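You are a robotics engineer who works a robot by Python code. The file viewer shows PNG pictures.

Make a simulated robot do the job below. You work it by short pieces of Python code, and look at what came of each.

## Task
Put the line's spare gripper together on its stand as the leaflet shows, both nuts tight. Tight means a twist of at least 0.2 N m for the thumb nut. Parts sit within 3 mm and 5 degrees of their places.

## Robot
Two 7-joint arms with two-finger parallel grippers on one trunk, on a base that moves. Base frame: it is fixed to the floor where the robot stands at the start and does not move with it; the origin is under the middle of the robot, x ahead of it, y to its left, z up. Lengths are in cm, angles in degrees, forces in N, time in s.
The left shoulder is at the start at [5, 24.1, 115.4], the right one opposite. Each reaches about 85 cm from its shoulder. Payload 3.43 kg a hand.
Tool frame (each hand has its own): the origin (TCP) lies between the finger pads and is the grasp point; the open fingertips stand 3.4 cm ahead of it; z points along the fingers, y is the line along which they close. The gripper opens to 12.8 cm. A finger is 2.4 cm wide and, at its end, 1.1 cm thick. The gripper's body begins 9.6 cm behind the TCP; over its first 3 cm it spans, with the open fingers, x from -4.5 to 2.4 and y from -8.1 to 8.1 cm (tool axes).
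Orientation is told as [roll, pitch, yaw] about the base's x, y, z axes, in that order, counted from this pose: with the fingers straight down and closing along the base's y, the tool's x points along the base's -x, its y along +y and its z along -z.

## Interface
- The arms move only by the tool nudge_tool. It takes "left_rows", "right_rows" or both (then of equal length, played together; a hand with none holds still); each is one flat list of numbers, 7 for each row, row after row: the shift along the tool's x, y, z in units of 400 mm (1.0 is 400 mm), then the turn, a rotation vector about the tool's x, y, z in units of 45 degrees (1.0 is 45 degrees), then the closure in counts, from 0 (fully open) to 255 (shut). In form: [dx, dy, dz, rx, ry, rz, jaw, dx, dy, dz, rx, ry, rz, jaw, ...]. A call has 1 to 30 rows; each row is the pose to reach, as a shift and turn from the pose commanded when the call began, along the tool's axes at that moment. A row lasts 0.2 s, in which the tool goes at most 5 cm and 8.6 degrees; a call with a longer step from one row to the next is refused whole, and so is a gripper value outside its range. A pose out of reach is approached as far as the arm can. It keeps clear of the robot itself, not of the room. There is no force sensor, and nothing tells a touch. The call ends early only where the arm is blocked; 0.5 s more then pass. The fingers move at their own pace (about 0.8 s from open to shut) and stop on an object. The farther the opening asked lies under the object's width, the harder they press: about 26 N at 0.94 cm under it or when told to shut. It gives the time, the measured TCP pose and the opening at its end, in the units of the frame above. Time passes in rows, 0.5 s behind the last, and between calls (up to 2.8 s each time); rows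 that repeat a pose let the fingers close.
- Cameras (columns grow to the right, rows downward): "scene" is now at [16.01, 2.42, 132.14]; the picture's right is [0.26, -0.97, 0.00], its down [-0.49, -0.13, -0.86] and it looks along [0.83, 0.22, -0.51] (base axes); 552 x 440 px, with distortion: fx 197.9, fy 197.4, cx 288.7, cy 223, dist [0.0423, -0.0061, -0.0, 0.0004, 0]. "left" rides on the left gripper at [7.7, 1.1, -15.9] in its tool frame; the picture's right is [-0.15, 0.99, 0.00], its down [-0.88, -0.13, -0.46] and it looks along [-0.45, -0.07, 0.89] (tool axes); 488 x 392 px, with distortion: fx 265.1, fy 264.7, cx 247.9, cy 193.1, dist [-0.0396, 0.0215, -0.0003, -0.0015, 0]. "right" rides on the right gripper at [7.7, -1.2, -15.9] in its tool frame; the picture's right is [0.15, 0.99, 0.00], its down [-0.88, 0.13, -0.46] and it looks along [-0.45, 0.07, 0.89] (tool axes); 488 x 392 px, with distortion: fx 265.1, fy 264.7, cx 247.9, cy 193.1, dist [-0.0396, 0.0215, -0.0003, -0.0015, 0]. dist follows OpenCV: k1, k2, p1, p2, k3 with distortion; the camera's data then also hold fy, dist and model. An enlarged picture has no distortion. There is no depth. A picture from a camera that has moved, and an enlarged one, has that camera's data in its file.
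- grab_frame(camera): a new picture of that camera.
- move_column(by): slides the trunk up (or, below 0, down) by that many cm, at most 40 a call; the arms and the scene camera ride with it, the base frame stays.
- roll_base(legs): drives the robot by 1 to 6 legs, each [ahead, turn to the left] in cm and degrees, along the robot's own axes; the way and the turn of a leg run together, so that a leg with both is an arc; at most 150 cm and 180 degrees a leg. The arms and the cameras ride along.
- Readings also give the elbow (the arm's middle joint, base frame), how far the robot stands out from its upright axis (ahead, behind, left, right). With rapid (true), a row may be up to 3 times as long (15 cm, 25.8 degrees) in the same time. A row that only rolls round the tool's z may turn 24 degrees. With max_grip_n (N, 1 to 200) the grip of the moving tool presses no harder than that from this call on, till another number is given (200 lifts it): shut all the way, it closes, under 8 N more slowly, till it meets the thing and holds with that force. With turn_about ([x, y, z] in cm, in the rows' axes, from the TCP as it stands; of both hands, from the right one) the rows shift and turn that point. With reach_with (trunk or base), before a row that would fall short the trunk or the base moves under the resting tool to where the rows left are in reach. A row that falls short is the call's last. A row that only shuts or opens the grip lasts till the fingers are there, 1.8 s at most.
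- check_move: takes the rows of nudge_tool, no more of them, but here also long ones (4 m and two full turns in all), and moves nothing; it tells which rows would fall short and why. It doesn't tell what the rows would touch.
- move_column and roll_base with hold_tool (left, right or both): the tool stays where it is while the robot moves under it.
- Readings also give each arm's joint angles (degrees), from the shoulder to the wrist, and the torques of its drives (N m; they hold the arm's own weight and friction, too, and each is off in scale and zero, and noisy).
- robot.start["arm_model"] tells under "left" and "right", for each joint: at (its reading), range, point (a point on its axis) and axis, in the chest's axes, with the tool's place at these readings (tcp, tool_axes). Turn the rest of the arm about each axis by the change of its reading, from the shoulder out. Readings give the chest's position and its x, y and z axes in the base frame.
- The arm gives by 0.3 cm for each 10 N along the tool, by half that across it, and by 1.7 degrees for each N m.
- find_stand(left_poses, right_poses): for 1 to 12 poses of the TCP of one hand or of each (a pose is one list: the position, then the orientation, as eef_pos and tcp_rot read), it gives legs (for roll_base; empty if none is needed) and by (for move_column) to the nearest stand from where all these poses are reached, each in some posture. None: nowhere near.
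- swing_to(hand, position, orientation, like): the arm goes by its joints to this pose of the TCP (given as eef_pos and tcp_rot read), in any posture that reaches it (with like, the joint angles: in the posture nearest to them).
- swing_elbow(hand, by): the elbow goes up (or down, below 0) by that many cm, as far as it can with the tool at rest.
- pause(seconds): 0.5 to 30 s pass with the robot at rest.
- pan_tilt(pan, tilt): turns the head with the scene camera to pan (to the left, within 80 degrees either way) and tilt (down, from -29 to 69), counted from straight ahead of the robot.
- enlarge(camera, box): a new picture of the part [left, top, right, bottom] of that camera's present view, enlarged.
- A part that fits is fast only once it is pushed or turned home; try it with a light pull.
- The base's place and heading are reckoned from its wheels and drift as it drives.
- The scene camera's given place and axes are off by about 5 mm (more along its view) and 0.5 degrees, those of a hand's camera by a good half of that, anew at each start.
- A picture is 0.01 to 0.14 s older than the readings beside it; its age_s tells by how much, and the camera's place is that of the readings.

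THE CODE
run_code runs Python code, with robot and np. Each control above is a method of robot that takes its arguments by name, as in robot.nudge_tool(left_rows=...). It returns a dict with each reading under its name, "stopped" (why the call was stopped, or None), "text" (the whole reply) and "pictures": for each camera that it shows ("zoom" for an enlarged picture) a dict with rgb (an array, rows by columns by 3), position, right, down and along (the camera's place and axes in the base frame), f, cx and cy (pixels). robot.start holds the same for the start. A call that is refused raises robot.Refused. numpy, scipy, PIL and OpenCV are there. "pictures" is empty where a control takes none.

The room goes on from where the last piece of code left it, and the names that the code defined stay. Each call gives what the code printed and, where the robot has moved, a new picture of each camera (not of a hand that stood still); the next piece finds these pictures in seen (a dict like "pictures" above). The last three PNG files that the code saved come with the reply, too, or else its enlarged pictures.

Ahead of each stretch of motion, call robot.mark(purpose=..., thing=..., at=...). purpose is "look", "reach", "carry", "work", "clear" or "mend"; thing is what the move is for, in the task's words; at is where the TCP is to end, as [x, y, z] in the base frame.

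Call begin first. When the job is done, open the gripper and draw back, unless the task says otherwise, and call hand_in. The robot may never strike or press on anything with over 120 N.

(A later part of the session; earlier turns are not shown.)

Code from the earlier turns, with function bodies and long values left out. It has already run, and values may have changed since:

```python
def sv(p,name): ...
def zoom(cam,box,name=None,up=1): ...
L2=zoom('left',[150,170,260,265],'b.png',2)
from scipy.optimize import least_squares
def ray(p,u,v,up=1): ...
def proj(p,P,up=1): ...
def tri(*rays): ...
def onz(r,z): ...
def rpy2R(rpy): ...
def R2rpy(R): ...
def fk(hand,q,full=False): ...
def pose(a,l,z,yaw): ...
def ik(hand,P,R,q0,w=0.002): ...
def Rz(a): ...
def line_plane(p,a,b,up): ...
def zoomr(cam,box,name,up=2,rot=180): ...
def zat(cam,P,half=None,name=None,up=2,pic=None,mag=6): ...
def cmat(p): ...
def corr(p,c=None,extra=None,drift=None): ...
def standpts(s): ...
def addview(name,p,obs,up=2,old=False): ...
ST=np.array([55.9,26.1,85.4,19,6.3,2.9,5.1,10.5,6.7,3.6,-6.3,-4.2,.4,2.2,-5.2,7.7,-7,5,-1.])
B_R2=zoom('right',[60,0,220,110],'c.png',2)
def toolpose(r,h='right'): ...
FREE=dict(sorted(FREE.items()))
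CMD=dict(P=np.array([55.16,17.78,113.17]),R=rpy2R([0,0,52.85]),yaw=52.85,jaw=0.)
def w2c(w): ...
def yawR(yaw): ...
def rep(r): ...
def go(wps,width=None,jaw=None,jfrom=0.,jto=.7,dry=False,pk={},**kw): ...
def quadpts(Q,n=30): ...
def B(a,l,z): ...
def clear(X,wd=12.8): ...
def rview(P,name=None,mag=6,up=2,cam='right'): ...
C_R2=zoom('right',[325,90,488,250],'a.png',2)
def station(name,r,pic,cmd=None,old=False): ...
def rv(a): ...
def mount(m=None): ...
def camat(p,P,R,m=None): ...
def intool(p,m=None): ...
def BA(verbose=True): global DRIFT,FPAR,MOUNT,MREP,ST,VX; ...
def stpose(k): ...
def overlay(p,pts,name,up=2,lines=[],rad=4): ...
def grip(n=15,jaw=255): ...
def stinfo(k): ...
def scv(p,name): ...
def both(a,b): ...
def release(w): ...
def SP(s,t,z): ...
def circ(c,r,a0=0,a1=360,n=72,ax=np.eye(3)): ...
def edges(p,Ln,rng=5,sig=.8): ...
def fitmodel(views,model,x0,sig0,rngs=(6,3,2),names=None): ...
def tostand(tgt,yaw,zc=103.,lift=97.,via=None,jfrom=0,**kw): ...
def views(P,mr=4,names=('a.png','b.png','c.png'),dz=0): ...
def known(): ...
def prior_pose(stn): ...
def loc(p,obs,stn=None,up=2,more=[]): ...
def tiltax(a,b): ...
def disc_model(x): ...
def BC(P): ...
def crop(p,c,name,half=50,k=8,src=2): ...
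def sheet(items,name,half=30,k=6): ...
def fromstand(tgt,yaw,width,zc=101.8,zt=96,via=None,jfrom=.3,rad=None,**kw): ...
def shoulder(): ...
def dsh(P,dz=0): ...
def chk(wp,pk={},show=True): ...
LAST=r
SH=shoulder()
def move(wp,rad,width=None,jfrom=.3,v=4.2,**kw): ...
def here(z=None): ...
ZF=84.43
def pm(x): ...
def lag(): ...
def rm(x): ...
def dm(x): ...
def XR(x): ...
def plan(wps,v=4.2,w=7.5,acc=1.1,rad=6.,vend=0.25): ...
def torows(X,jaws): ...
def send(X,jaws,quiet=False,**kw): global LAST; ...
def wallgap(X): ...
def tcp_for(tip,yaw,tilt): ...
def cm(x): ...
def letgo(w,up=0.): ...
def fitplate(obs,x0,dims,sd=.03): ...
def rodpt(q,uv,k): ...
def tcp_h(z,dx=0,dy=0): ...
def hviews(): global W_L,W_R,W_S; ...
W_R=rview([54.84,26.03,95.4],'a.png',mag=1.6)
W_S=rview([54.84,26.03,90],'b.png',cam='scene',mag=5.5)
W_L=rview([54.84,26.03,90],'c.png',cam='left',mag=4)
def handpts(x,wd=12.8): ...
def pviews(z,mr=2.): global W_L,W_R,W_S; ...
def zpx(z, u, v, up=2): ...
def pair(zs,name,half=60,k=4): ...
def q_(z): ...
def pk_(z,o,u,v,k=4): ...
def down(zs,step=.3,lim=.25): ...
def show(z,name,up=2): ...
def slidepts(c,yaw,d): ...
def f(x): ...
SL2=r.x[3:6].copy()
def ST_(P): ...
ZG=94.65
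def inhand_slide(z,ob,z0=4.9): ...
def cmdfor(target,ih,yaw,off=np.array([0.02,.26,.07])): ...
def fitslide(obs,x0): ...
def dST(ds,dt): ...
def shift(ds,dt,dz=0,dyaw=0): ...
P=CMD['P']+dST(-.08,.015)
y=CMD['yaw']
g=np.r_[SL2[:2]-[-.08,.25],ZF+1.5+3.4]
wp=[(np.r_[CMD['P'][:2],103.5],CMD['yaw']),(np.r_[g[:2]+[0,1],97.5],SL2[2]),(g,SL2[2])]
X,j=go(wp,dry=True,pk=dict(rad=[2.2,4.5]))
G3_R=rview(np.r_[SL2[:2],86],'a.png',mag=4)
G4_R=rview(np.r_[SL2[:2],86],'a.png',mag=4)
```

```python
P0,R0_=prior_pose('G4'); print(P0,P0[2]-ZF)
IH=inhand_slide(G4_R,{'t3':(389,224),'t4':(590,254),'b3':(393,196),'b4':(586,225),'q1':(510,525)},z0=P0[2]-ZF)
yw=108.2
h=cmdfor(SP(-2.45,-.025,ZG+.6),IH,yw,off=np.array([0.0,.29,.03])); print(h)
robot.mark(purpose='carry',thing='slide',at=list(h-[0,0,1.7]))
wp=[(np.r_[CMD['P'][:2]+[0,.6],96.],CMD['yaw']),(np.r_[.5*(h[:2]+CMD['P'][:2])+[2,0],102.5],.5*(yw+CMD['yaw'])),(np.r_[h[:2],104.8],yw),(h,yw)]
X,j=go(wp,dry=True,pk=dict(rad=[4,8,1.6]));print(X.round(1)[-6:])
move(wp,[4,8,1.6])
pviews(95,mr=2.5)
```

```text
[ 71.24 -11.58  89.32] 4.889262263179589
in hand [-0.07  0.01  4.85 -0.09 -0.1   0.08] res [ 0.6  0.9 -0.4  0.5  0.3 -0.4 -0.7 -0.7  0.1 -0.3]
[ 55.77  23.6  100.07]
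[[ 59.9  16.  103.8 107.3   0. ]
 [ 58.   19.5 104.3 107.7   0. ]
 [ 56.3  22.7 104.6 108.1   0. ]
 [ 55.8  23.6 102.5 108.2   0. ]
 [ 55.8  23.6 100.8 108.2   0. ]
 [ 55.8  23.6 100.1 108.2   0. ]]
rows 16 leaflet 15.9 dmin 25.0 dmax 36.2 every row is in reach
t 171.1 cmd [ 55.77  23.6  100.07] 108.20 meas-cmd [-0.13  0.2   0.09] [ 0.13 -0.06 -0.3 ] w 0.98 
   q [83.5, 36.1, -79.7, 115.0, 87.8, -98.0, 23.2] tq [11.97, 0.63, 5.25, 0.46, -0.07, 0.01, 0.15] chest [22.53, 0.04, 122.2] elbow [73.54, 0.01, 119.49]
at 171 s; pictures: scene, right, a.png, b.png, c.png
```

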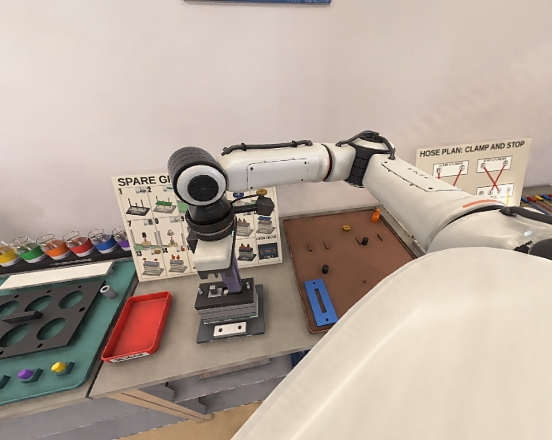

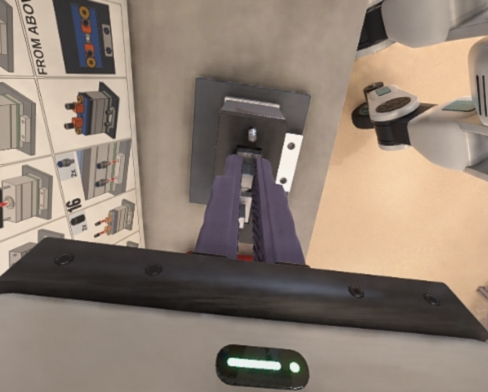

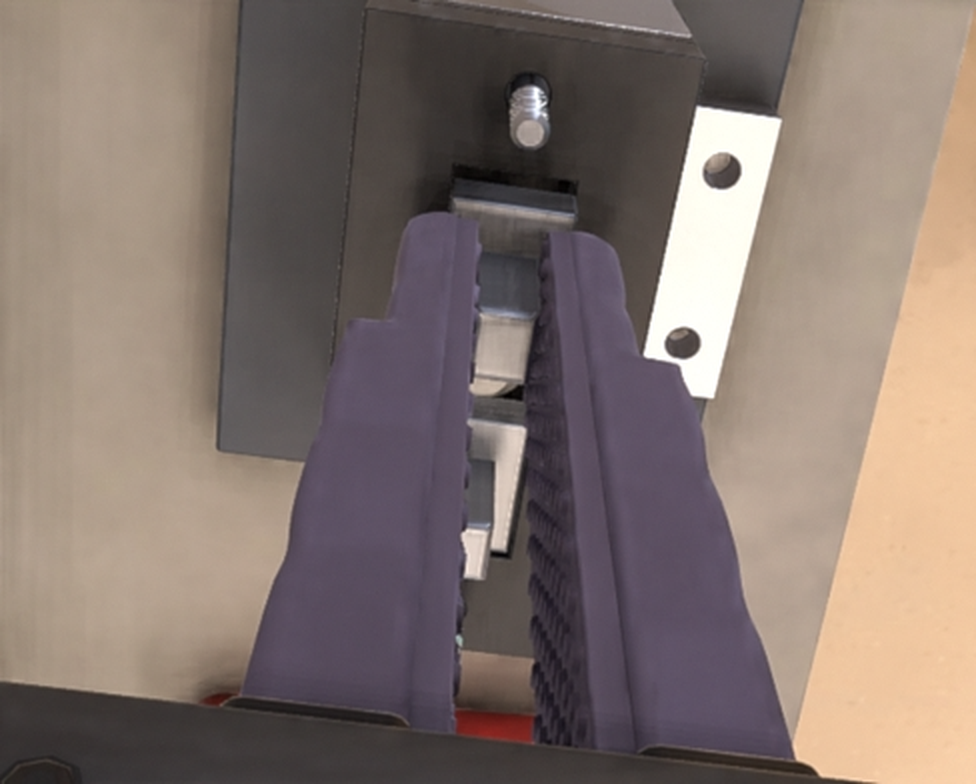

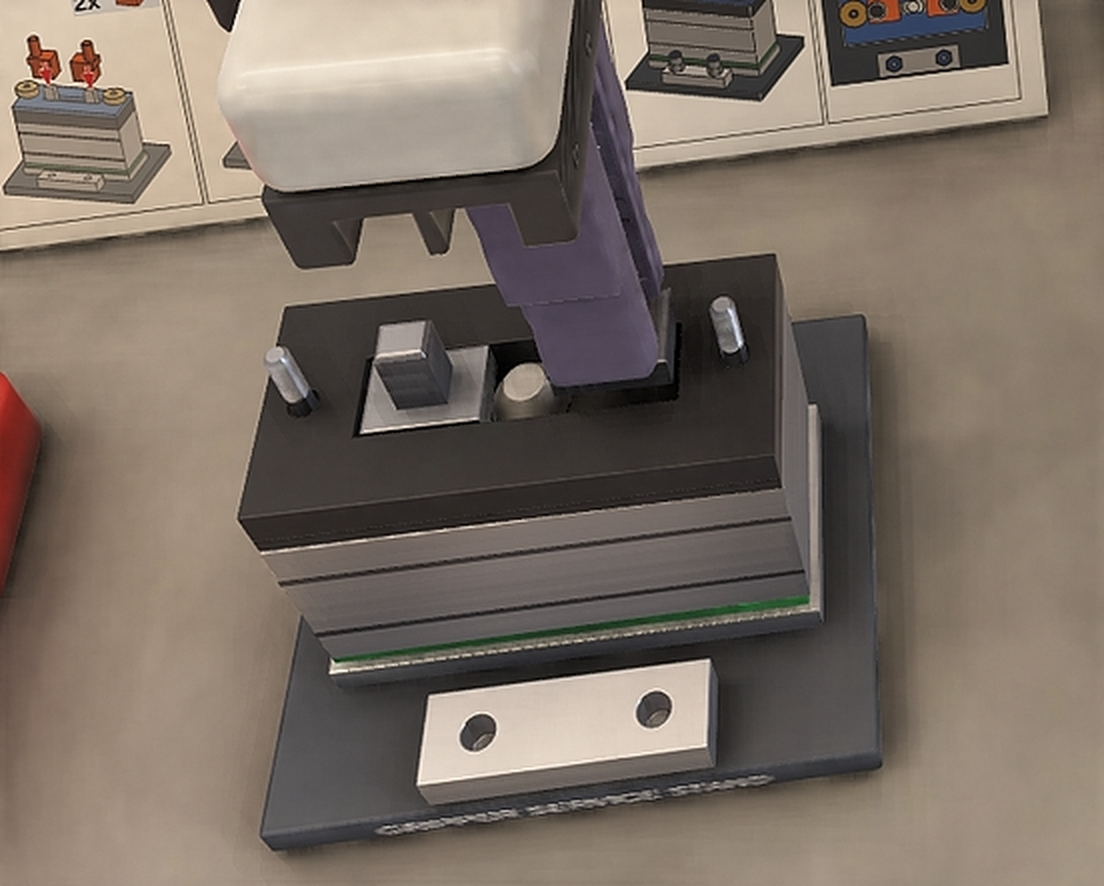

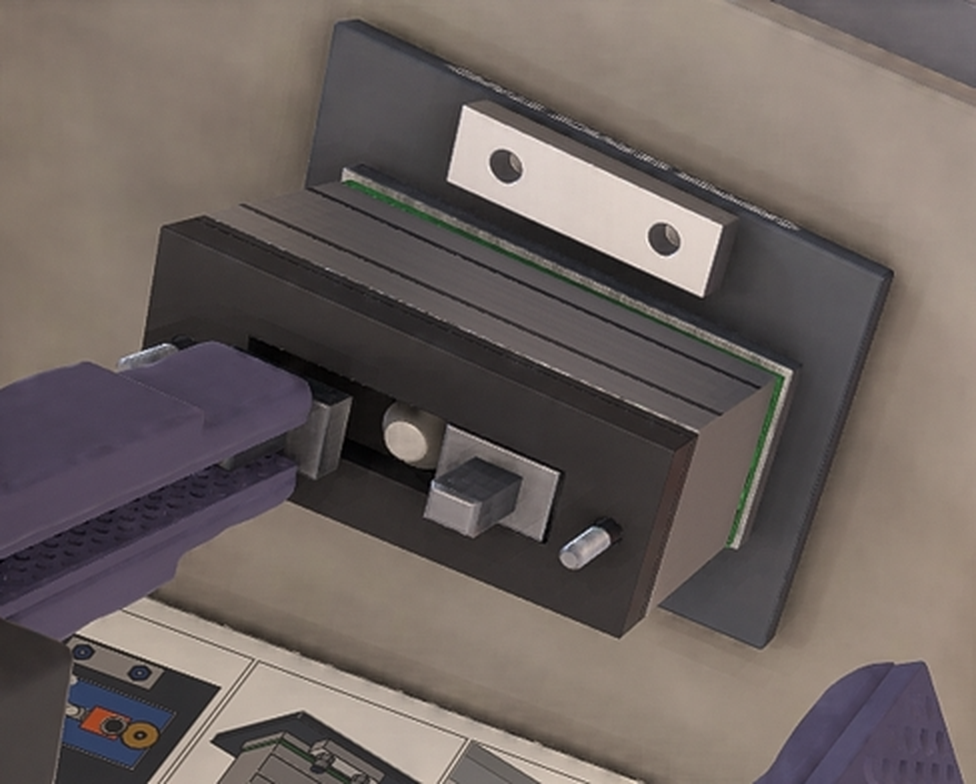

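```python
qR=loc(W_R,{'rodR':(530,133),'holeR':(722,170),'holeL':(682,342),'pBR':(454,164),'pFR':(579,182),'blkFR':(782,119),'blkFL':(715,398),'gFR':(705,59),'gBR':(366,11)},'W')
qS=loc(W_S,{'rodR':(722,304),'rodL':(276,355),'holeL':(478,732),'holeR':(653,709),'gFL':(238,517),'gFR':(775,455),'gBR':(774,255),'pBR':(682,324),'pFR':(679,400),'pFL':(353,438)})
qL=loc(W_L,{'rodL':(571,561),'holeR':(506,165),'holeL':(664,239),'gFR':(160,225),'gBL':(621,637),'pFR':(248,336),'pFL':(562,468)})
P,R=stpose('W'); c=P+R@IH[:3]; print('by in-hand pose',ST_(c),'yaw',np.degrees(np.arctan2(-R[1,0],-R[0,0])))
x=fitslide([(qR,{'t3':(452,196),'t4':(577,213),'b3':(455,178),'b4':(575,196),'q1':(526,383)}),(qS,{'t3':(671,288),'t4':(668,361),'b4':(672,383)}),(qL,{'t1':(329,407),'b1':(352,396),'t2':(317,480),'b2':(339,468)})],np.r_[c,0,0,108.0])
```

```text
right loc [ 0.08  0.07  0.01  0.09 -0.02 -0.11] res [-0.6  0.3 -0.1  0.5  0.4  0.3  0.1  0.3  0.   0.1 -0.5  0.  -0.9 -0.1  0.3 -0.3  0.6 -1.5]
W true [ 55.78  23.89 100.13] true-cmd [0.01 0.29 0.07] [ 0.22 -0.12 -0.44]
scene loc [-0.03 -0.02 -0.06  0.1  -0.03 -0.07] res [-0.4  0.6 -0.6 -0.1 -0.2 -0.1  0.2 -0.1 -0.1  0.7 -0.2 -0.2  1.1 -0.5  0.1 -0.7 -0.4  0.4  0.9  0.1]
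left loc [-0.04 -0.11  0.09 -0.02  0.    0.07] res [-0.2 -1.  -0.1  0.7  0.1  0.  -0.5  0.4 -0.8 -0.2  0.7 -0.8  0.9  0.7]
by in-hand pose [-2.44  0.   95.29] yaw 107.76381844846877
slide [-2.46  0.01 95.3 ] [  0.08   0.56 108.  ] res [-0.1  0.8 -0.9  1.8 -0.2 -0.1 -1.1 -0.7 -0.1 -0.4 -0.2  0.6 -1.6  0.6  0.9  0.2  0.6 -0.8  0.3 -0.2 -1.9 -0.9 -1.3 -0.5]
at 171 s; pictures: none, as the robot has not moved
```

```python
P=CMD['P']+dST(.03,-.025); y=CMD['yaw']+.3
send([np.r_[P[:2],z,y] for z in (99.9,99.7,99.5,99.3,99.05)],[255]*5); print('lag',lag())
if lag()<.2: down([98.35],step=.25)
pviews(95,mr=2.5)
```

```text
t 172.5 cmd [55.73 23.62 99.05] 108.50 meas-cmd [-0.02  0.19  0.08] [ 0.13 -0.06 -0.1 ] w 0.98 
   q [82.4, 36.2, -80.4, 115.0, 86.5, -97.1, 22.6] tq [11.77, 0.69, 5.22, 0.52, -0.12, 0.01, 0.1] chest [22.53, 0.04, 122.2] elbow [73.49, -0.1, 119.02]
lag 0.0799999999999983
z 98.35 lag 0.06 xy [-0.04  0.27] [11.41, 0.81, 5.07, 0.51]
at 173 s; pictures: scene, right, a.png, b.png, c.png
```

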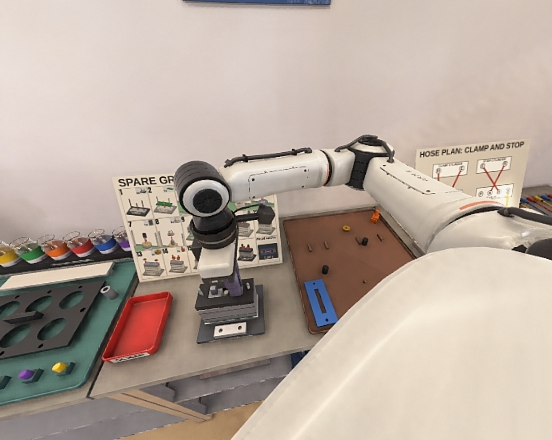

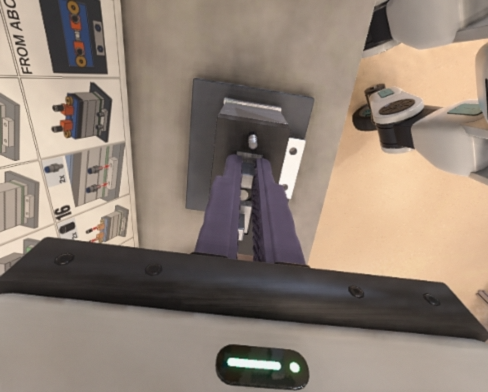

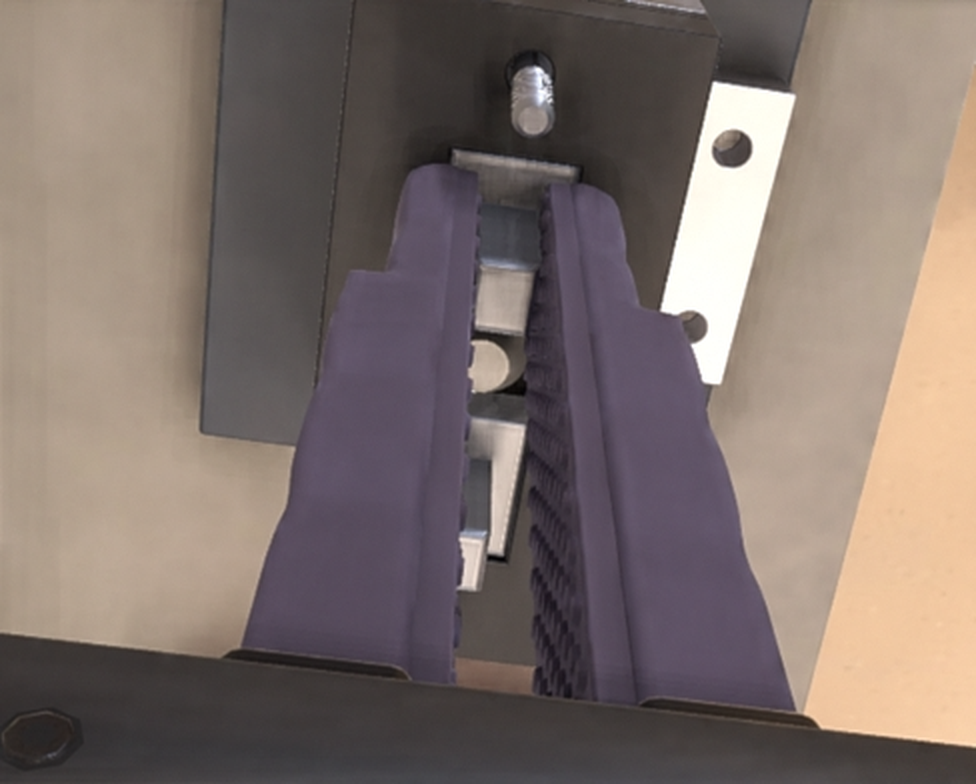

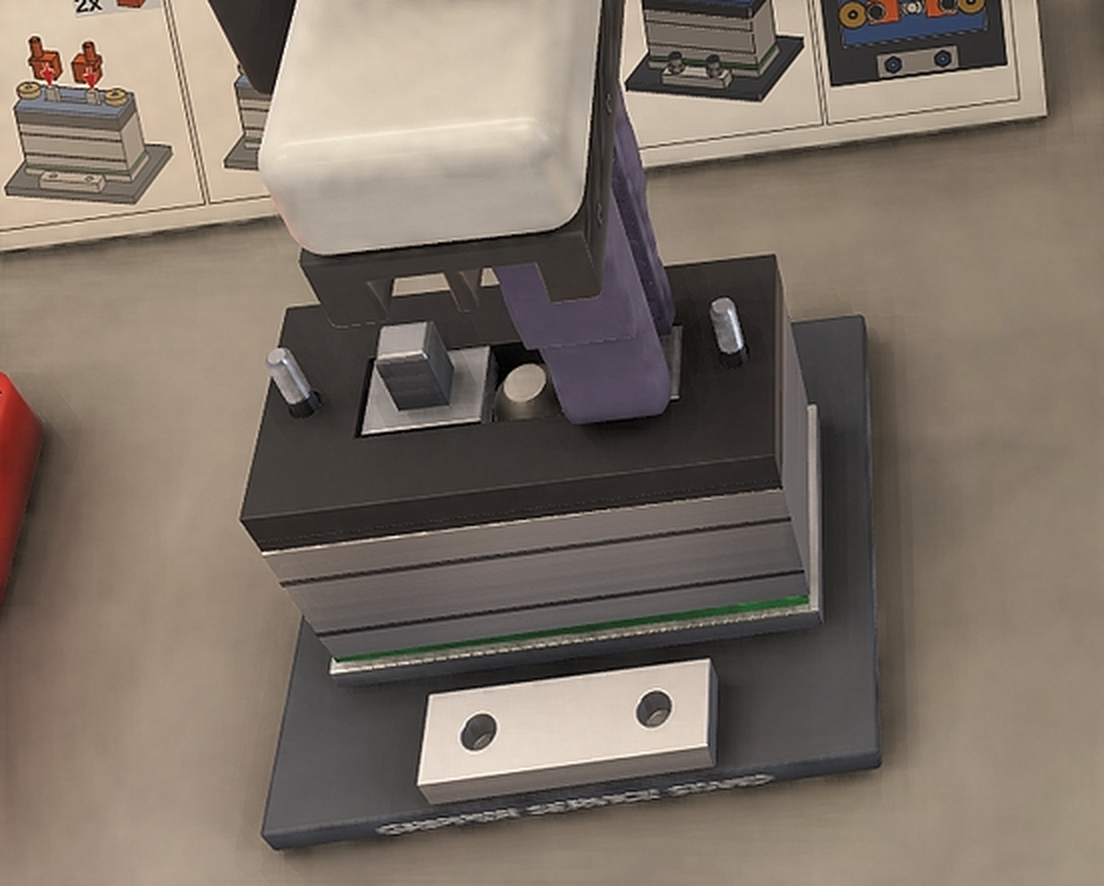

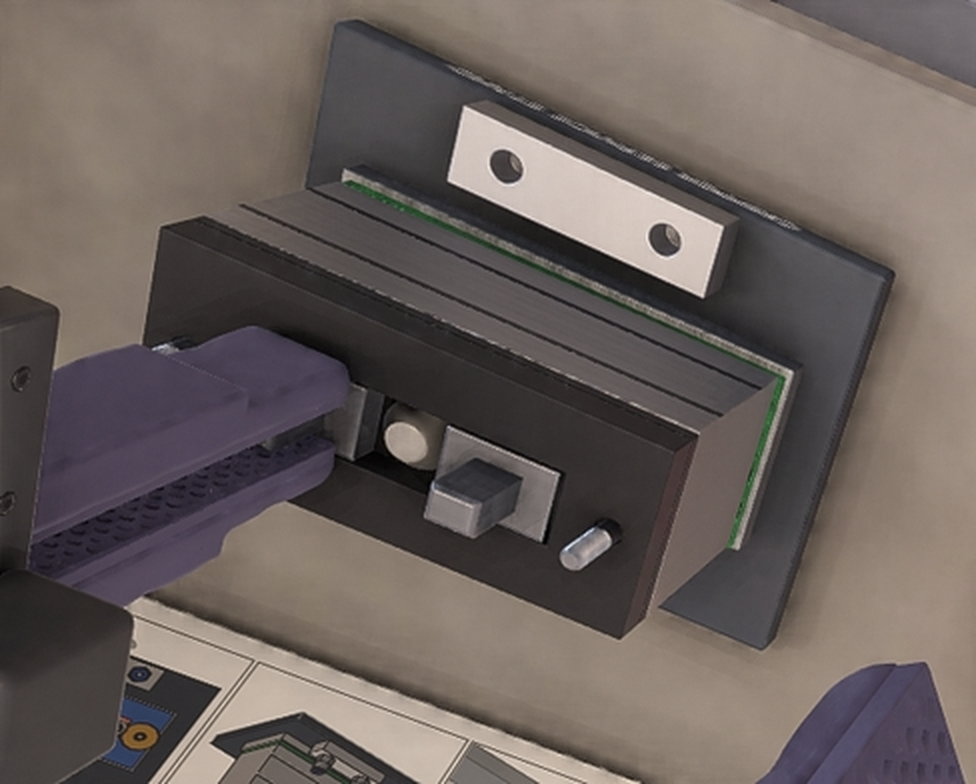

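```python
show(B_R2,'a.png'); show(C_R2,'b.png'); 
print(SH, FREE['bF'],FREE['bB'])
cv=(FREE['bF']+FREE['bB'])/2; ya=np.degrees(np.arctan2(*(FREE['bB']-FREE['bF'])[[1,0]])); print(cv,ya)
for z in (87.9,91,94,97,100,103): print(z,dsh(np.r_[cv[:2],z]))
C9=rview(cv,'c.png',cam='scene',mag=7)
```

```text
[ 44.73 -10.67 122.07] [57.16  2.21 84.96] [66.73  6.3  84.94]
[61.95  4.25 84.95] 23.16475070377274
87.9 [25.12]
91 [23.98]
94 [23.22]
97 [22.84]
100 [22.84]
103 [23.24]
at 173 s; pictures: a.png, b.png, c.png
```

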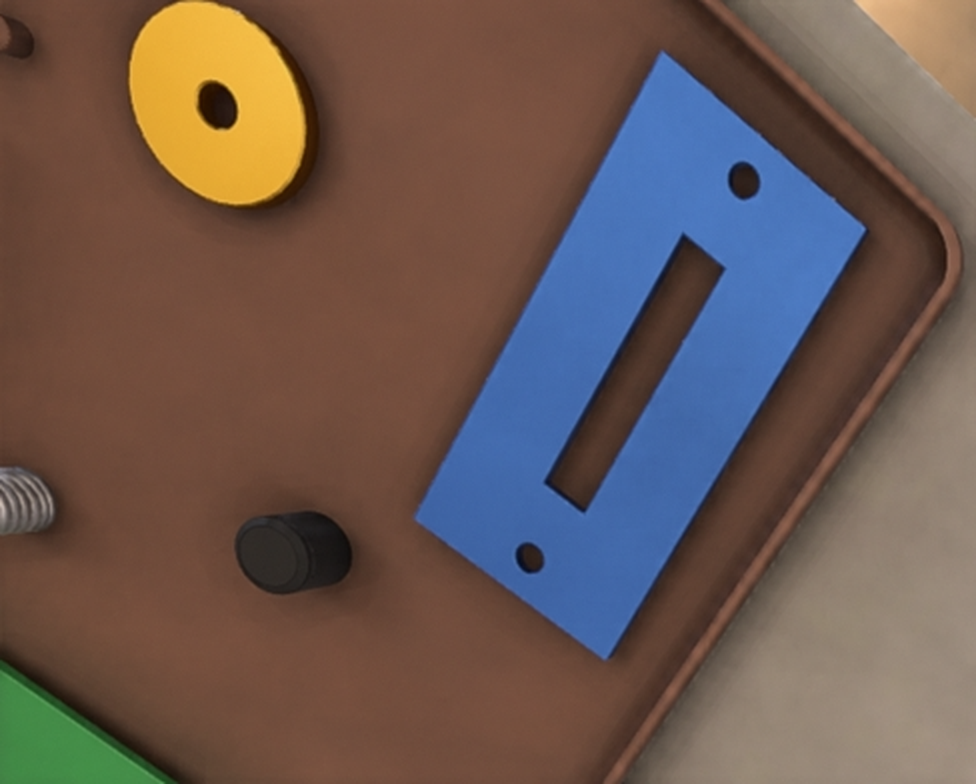

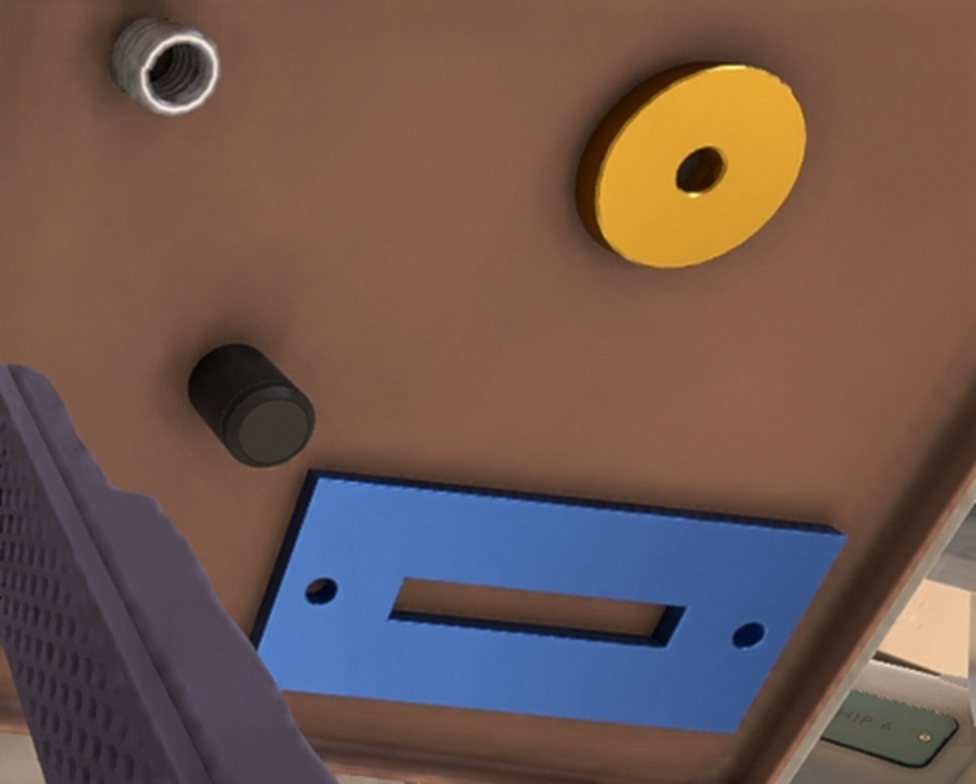

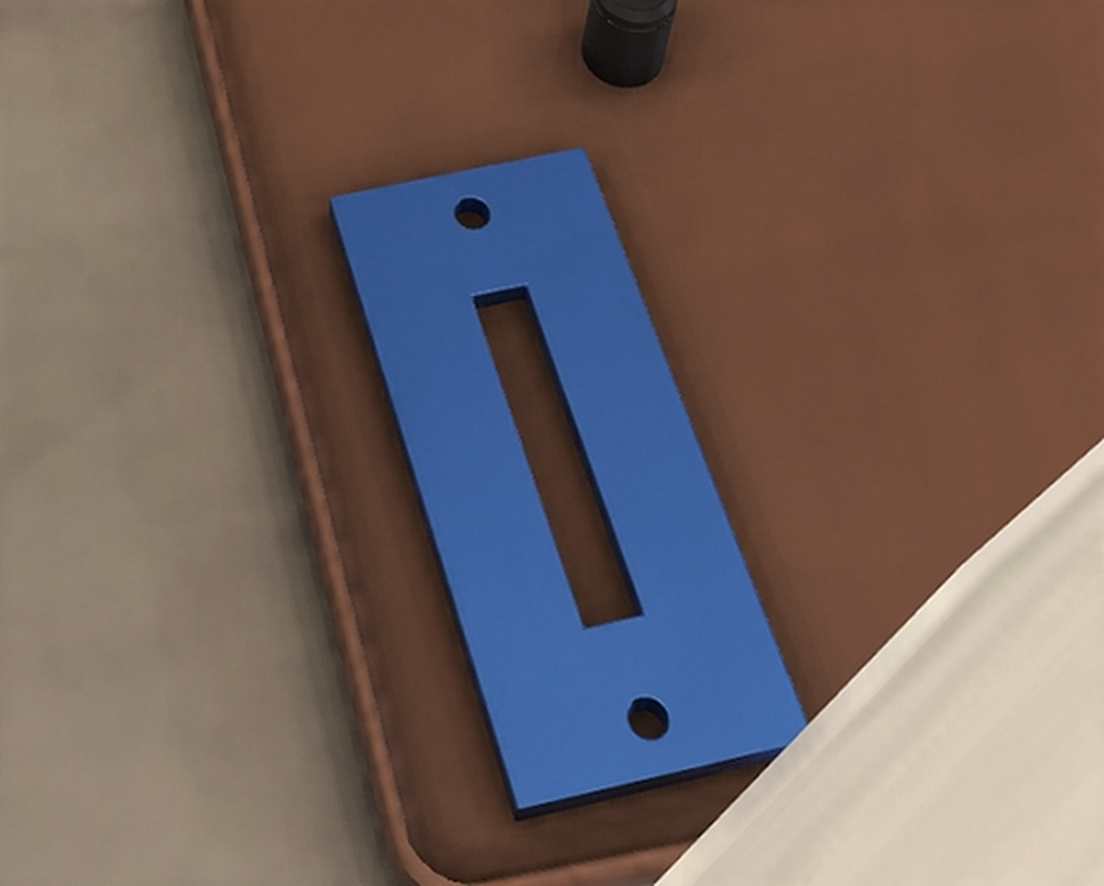

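```python
qa=corr(B_R2); qb=corr(C9)
A=Rz(ya)
def CV(P): return A.T@(np.array(P)-np.r_[cv[:2],0])
for nm,q,uvs in [('B',qa,[(662,52),(868,230),(607,659),(415,518),(684,233),(725,268),(584,513),(545,483),(744,180),(530,557)]),('S',qb,[(331,198),(583,149),(519,810),(473,296),(528,286),(643,615),(583,629),(472,213),(648,718)])]:
    print(nm,[tuple(np.round(CV(onz(ray(q,u,v,2),84.94))[:2],2)) for u,v in uvs])
for z in (84.43,85,85.5,86):
    print(z,[np.round(CV(onz(ray(qa,u,v,2),z))[:2],2) for u,v in [(650,735),(900,345)]],[np.round(CV(onz(ray(qb,u,v,2),z))[:2],2) for u,v in [(235,170),(370,720)]])
show(L2,'a.png')
```

```text
B [(np.float64(-6.06), np.float64(-2.63)), (np.float64(-6.1), np.float64(2.93)), (np.float64(6.18), np.float64(2.93)), (np.float64(6.22), np.float64(-2.59)), (np.float64(-3.35), np.float64(-0.44)), (np.float64(-3.34), np.float64(0.7)), (np.float64(3.45), np.float64(0.71)), (np.float64(3.46), np.float64(-0.4)), (np.float64(-5.13), np.float64(0.11)), (np.float64(5.23), np.float64(0.14))]
S [(np.float64(6.14), np.float64(2.76)), (np.float64(6.12), np.float64(-2.76)), (np.float64(-6.23), np.float64(2.75)), (np.float64(3.38), np.float64(0.54)), (np.float64(3.35), np.float64(-0.62)), (np.float64(-3.45), np.float64(-0.58)), (np.float64(-3.46), np.float64(0.59)), (np.float64(5.18), np.float64(-0.01)), (np.float64(-5.22), np.float64(-0.03))]
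84.43 [array([7.34, 4.75]), array([-4.58,  4.81])] [array([7.5 , 4.47]), array([-4.  ,  4.81])]
85 [array([7.15, 4.82]), array([-4.61,  4.88])] [array([7.17, 4.57]), array([-4.21,  4.9 ])]
85.5 [array([6.99, 4.89]), array([-4.64,  4.94])] [array([6.87, 4.65]), array([-4.4 ,  4.99])]
86 [array([6.83, 4.95]), array([-4.67,  5.01])] [array([6.58, 4.74]), array([-4.58,  5.07])]
at 173 s; pictures: a.png
```

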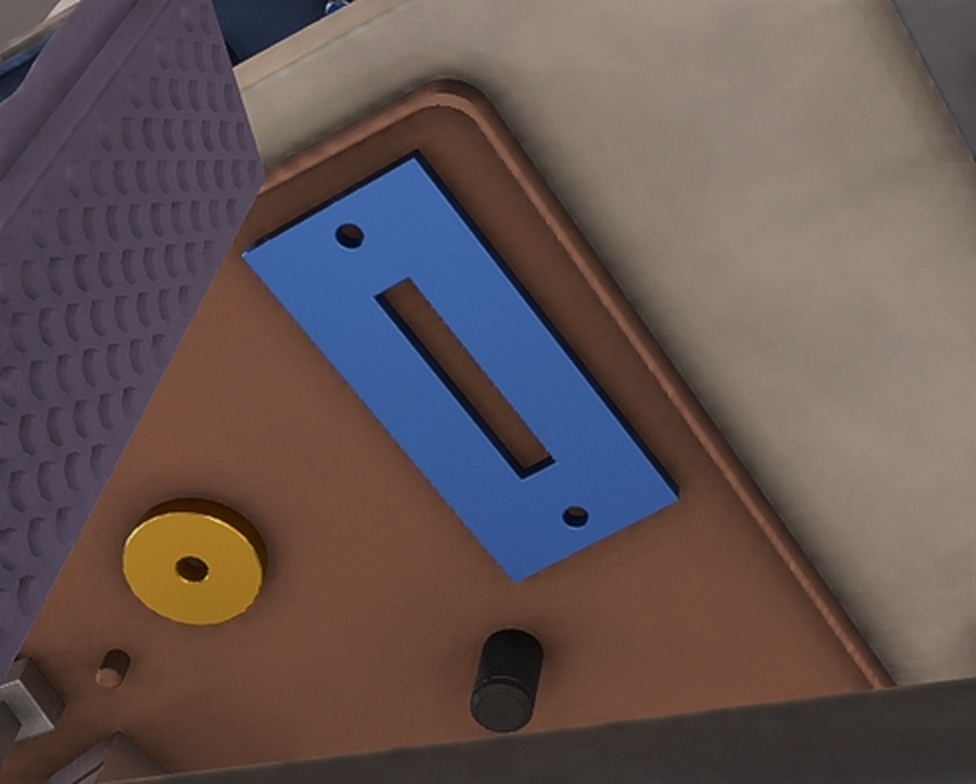

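```python
robot.mark(purpose='clear',thing='slide',at=[55.73,23.62,102.5])
letgo(3.0)
g=np.r_[cv[:2]+A@[0,-.05,0.][:3][:3].__class__([0,-.05,0.]) [:0].__class__() if False else cv[:2]+(A@np.array([0,-.05,0.]))[:2]-[-.05,.25],89.6]
print(g)
robot.mark(purpose='reach',thing='cover',at=[g[0],g[1],87.9])
wp=[(np.r_[CMD['P'][:2],103.],CMD['yaw']),(np.array([60.5,14,102.]),70),(np.r_[g[:2]+[1.2,1.8],95.],ya),(g,ya)]
X,j=go(wp,width=6.1,jfrom=.3,dry=True,pk=dict(rad=[2.2,5,3.5])); print(np.c_[X,dsh(X)].round(1))
move(wp,[2.2,5,3.5],width=6.1,jfrom=.3)
H1_R=rview(cv,'a.png',mag=2.); station('H1',LAST,H1_R,CMD); H1_S=rview(cv,'b.png',cam='scene',mag=7); H1_S2=rview(SP(0,0,94.5),'c.png',cam='scene',mag=7); H1_L=rview(SP(0,0,94.5),None,cam='left',mag=5)
```

```text
[62.02  3.96 89.6 ]
[[ 55.7  23.6  99.1 108.5   0.   36. ]
 [ 55.7  23.6 101.  108.5   0.   36.1]
 [ 56.1  22.8 102.9 105.1   0.   35.6]
 [ 57.   21.  102.7  98.2   0.   34.3]
 [ 57.9  19.2 102.5  90.8   0.   32.9]
 [ 58.8  17.4 102.3  83.5   0.   31.6]
 [ 59.7  15.5 102.1  76.1   0.   30.4]
 [ 60.5  13.9 101.6  68.7   0.   29.3]
 [ 61.   12.5 100.7  61.4   0.   28.4]
 [ 61.4  11.2  99.6  54.    0.   27.5]
 [ 61.9   9.9  98.5  46.6   0.   26.8]
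 [ 62.3   8.6  97.4  39.3   0.   26.1]
 [ 62.7   7.3  96.3  31.9   0.   25.5]
 [ 63.    5.9  94.7  25.    0.   24.9]
 [ 62.6   4.8  92.   23.2   0.   24.4]
 [ 62.2   4.2  90.3  23.2   0.   24.3]
 [ 62.    4.   89.6  23.2   0.   24.3]]
rows 17 leaflet 14.9 dmin 24.3 dmax 36.1 every row is in reach
t 178.0 cmd [62.02  3.96 89.6 ] 23.16 meas-cmd [0.07 0.26 0.14] [ 0.    0.   -0.16] w 6.05 
   q [62.8, 79.2, -84.9, 140.4, 69.9, -80.4, 92.5] tq [5.52, 2.48, 3.36, 1.71, -0.01, -0.08, 0.17] chest [22.4, -0.06, 122.45] elbow [72.61, -23.18, 118.76]
at 178 s; pictures: scene, right, a.png, b.png, c.png
```

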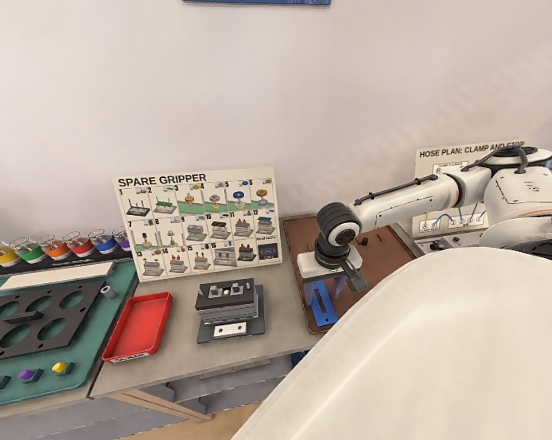

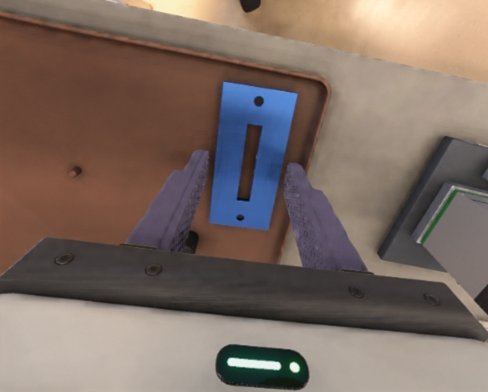

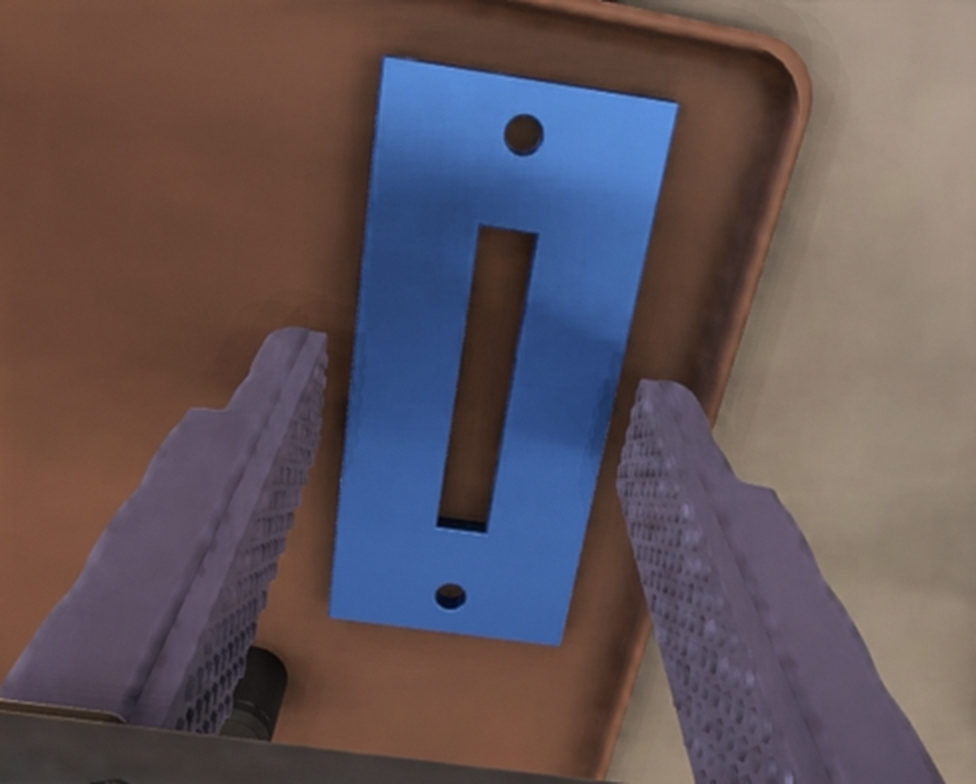

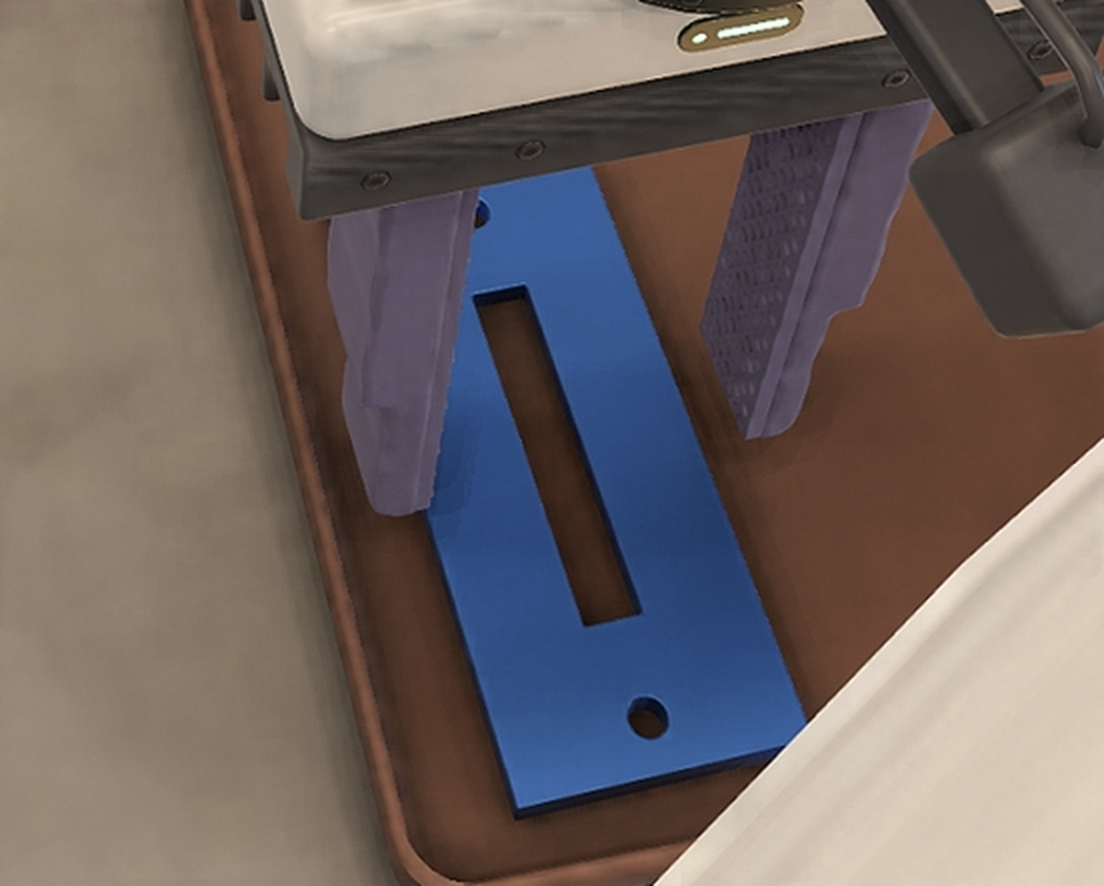

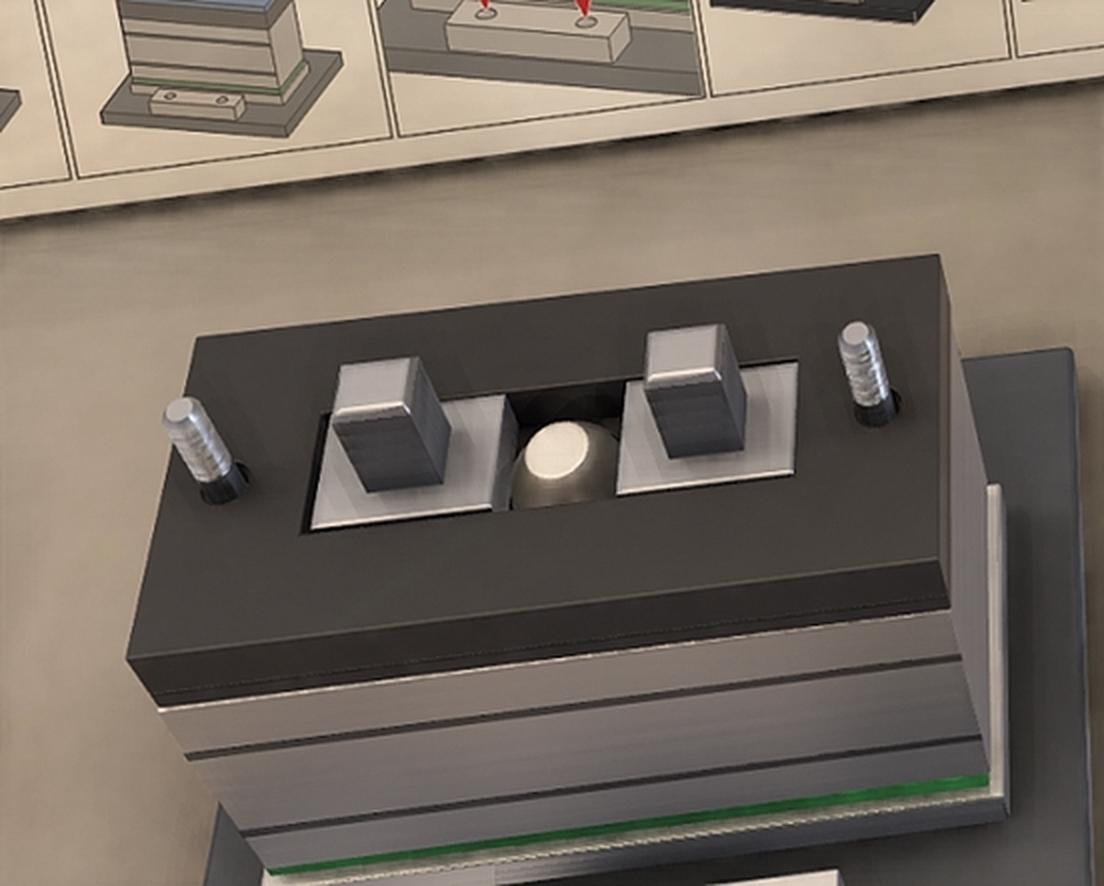

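```python
def coverpts(d=(6.17,2.765,5.21,3.41,.575)):
    a,b,c,sl,sw=d
    # in tool-like axes: x toward camera, y tool y ; picture: up=+x, right=+y
    return {'1':(a,-b,0),'2':(a,b,0),'3':(-a,b,0),'4':(-a,-b,0),'hN':(c,0,0),'hF':(-c,0,0),'s1':(sl,-sw,0),'s2':(sl,sw,0),'s3':(-sl,sw,0),'s4':(-sl,-sw,0)}
def inhand_cover(z,ob,z0=4.,st=.4):
    q=camat(z,np.zeros(3),np.eye(3))
    def f(x):
        K=coverpts((x[6],x[7],5.21,x[8],x[9])); A=rv(x[3:6]); X=np.array([x[:3]+A@np.array(K[k]) for k in ob])
        return np.r_[((proj(q,X,2)-np.array(list(ob.values())))/1.).ravel(),x[3]/st,x[4]/st,(x[6:]-[6.17,2.765,3.41,.575])/.05]
    r=least_squares(f,[0,0,z0,0,0,0,6.17,2.765,3.41,.575],loss='soft_l1',f_scale=2); print('in hand',r.x,'res',np.round(r.fun[:-6],1)); return r.x
x=inhand_cover(H1_R,{'1':(384,56),'2':(679,103),'3':(561,646),'4':(329,617),'hN':(524,134),'hF':(451,596),'s1':(480,225),'s2':(538,234),'s3':(488,533),'s4':(437,527)})
print(prior_pose('H1')[0], prior_pose('H1')[0][2]-84.94)
```

```text
in hand [ 0.    0.14  4.68 -0.12 -0.19 -0.29  6.19  2.78  3.41  0.58] res [-0.4  0.   0.3 -0.2 -0.3 -0.7  0.5  0.1  0.2  0.4  0.4  0.9  0.1  0.1  0.3 -0.2 -0.7  0.1 -0.5 -0.4]
[61.98  4.19 89.71] 4.768174543258439
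at 178 s; pictures: none, as the robot has not moved
```

```python
P=CMD['P']+CMD['R']@np.array([0,.1,0]); y=CMD['yaw']+.3
send([np.r_[P[:2],z,y] for z in (89.35,88.85,88.35,88.0,87.86)],[CMD['jaw']]*5); print('lag',lag())
assert lag()<.25
grip(18)
H2_R=rview(cv,'a.png',mag=2.); station('H2',LAST,H2_R,CMD); H2_S=rview(cv,'b.png',cam='scene',mag=7)
```

```text
t 179.2 cmd [61.98  4.05 87.86] 23.46 meas-cmd [-0.08  0.31  0.  ] [-0.09 -0.04 -0.26] w 6.05 
   q [60.5, 77.9, -86.4, 138.8, 66.5, -78.4, 92.9] tq [5.6, 2.63, 3.68, 1.8, 0.01, -0.02, 0.16] chest [22.4, -0.06, 122.45] elbow [73.11, -22.51, 118.38]
lag 0.0
t 180.6 cmd [61.98  4.05 87.86] 23.46 meas-cmd [-0.08  0.31  0.  ] [-0.27 -0.12  0.24] w 5.56 
   q [60.5, 77.8, -86.4, 138.8, 66.5, -78.4, 92.5] tq [5.69, 2.82, 3.27, 1.82, -0.15, -0.06, 0.21] chest [22.4, -0.06, 122.45] elbow [73.11, -22.51, 118.38]
at 181 s; pictures: scene, right, a.png, b.png
```

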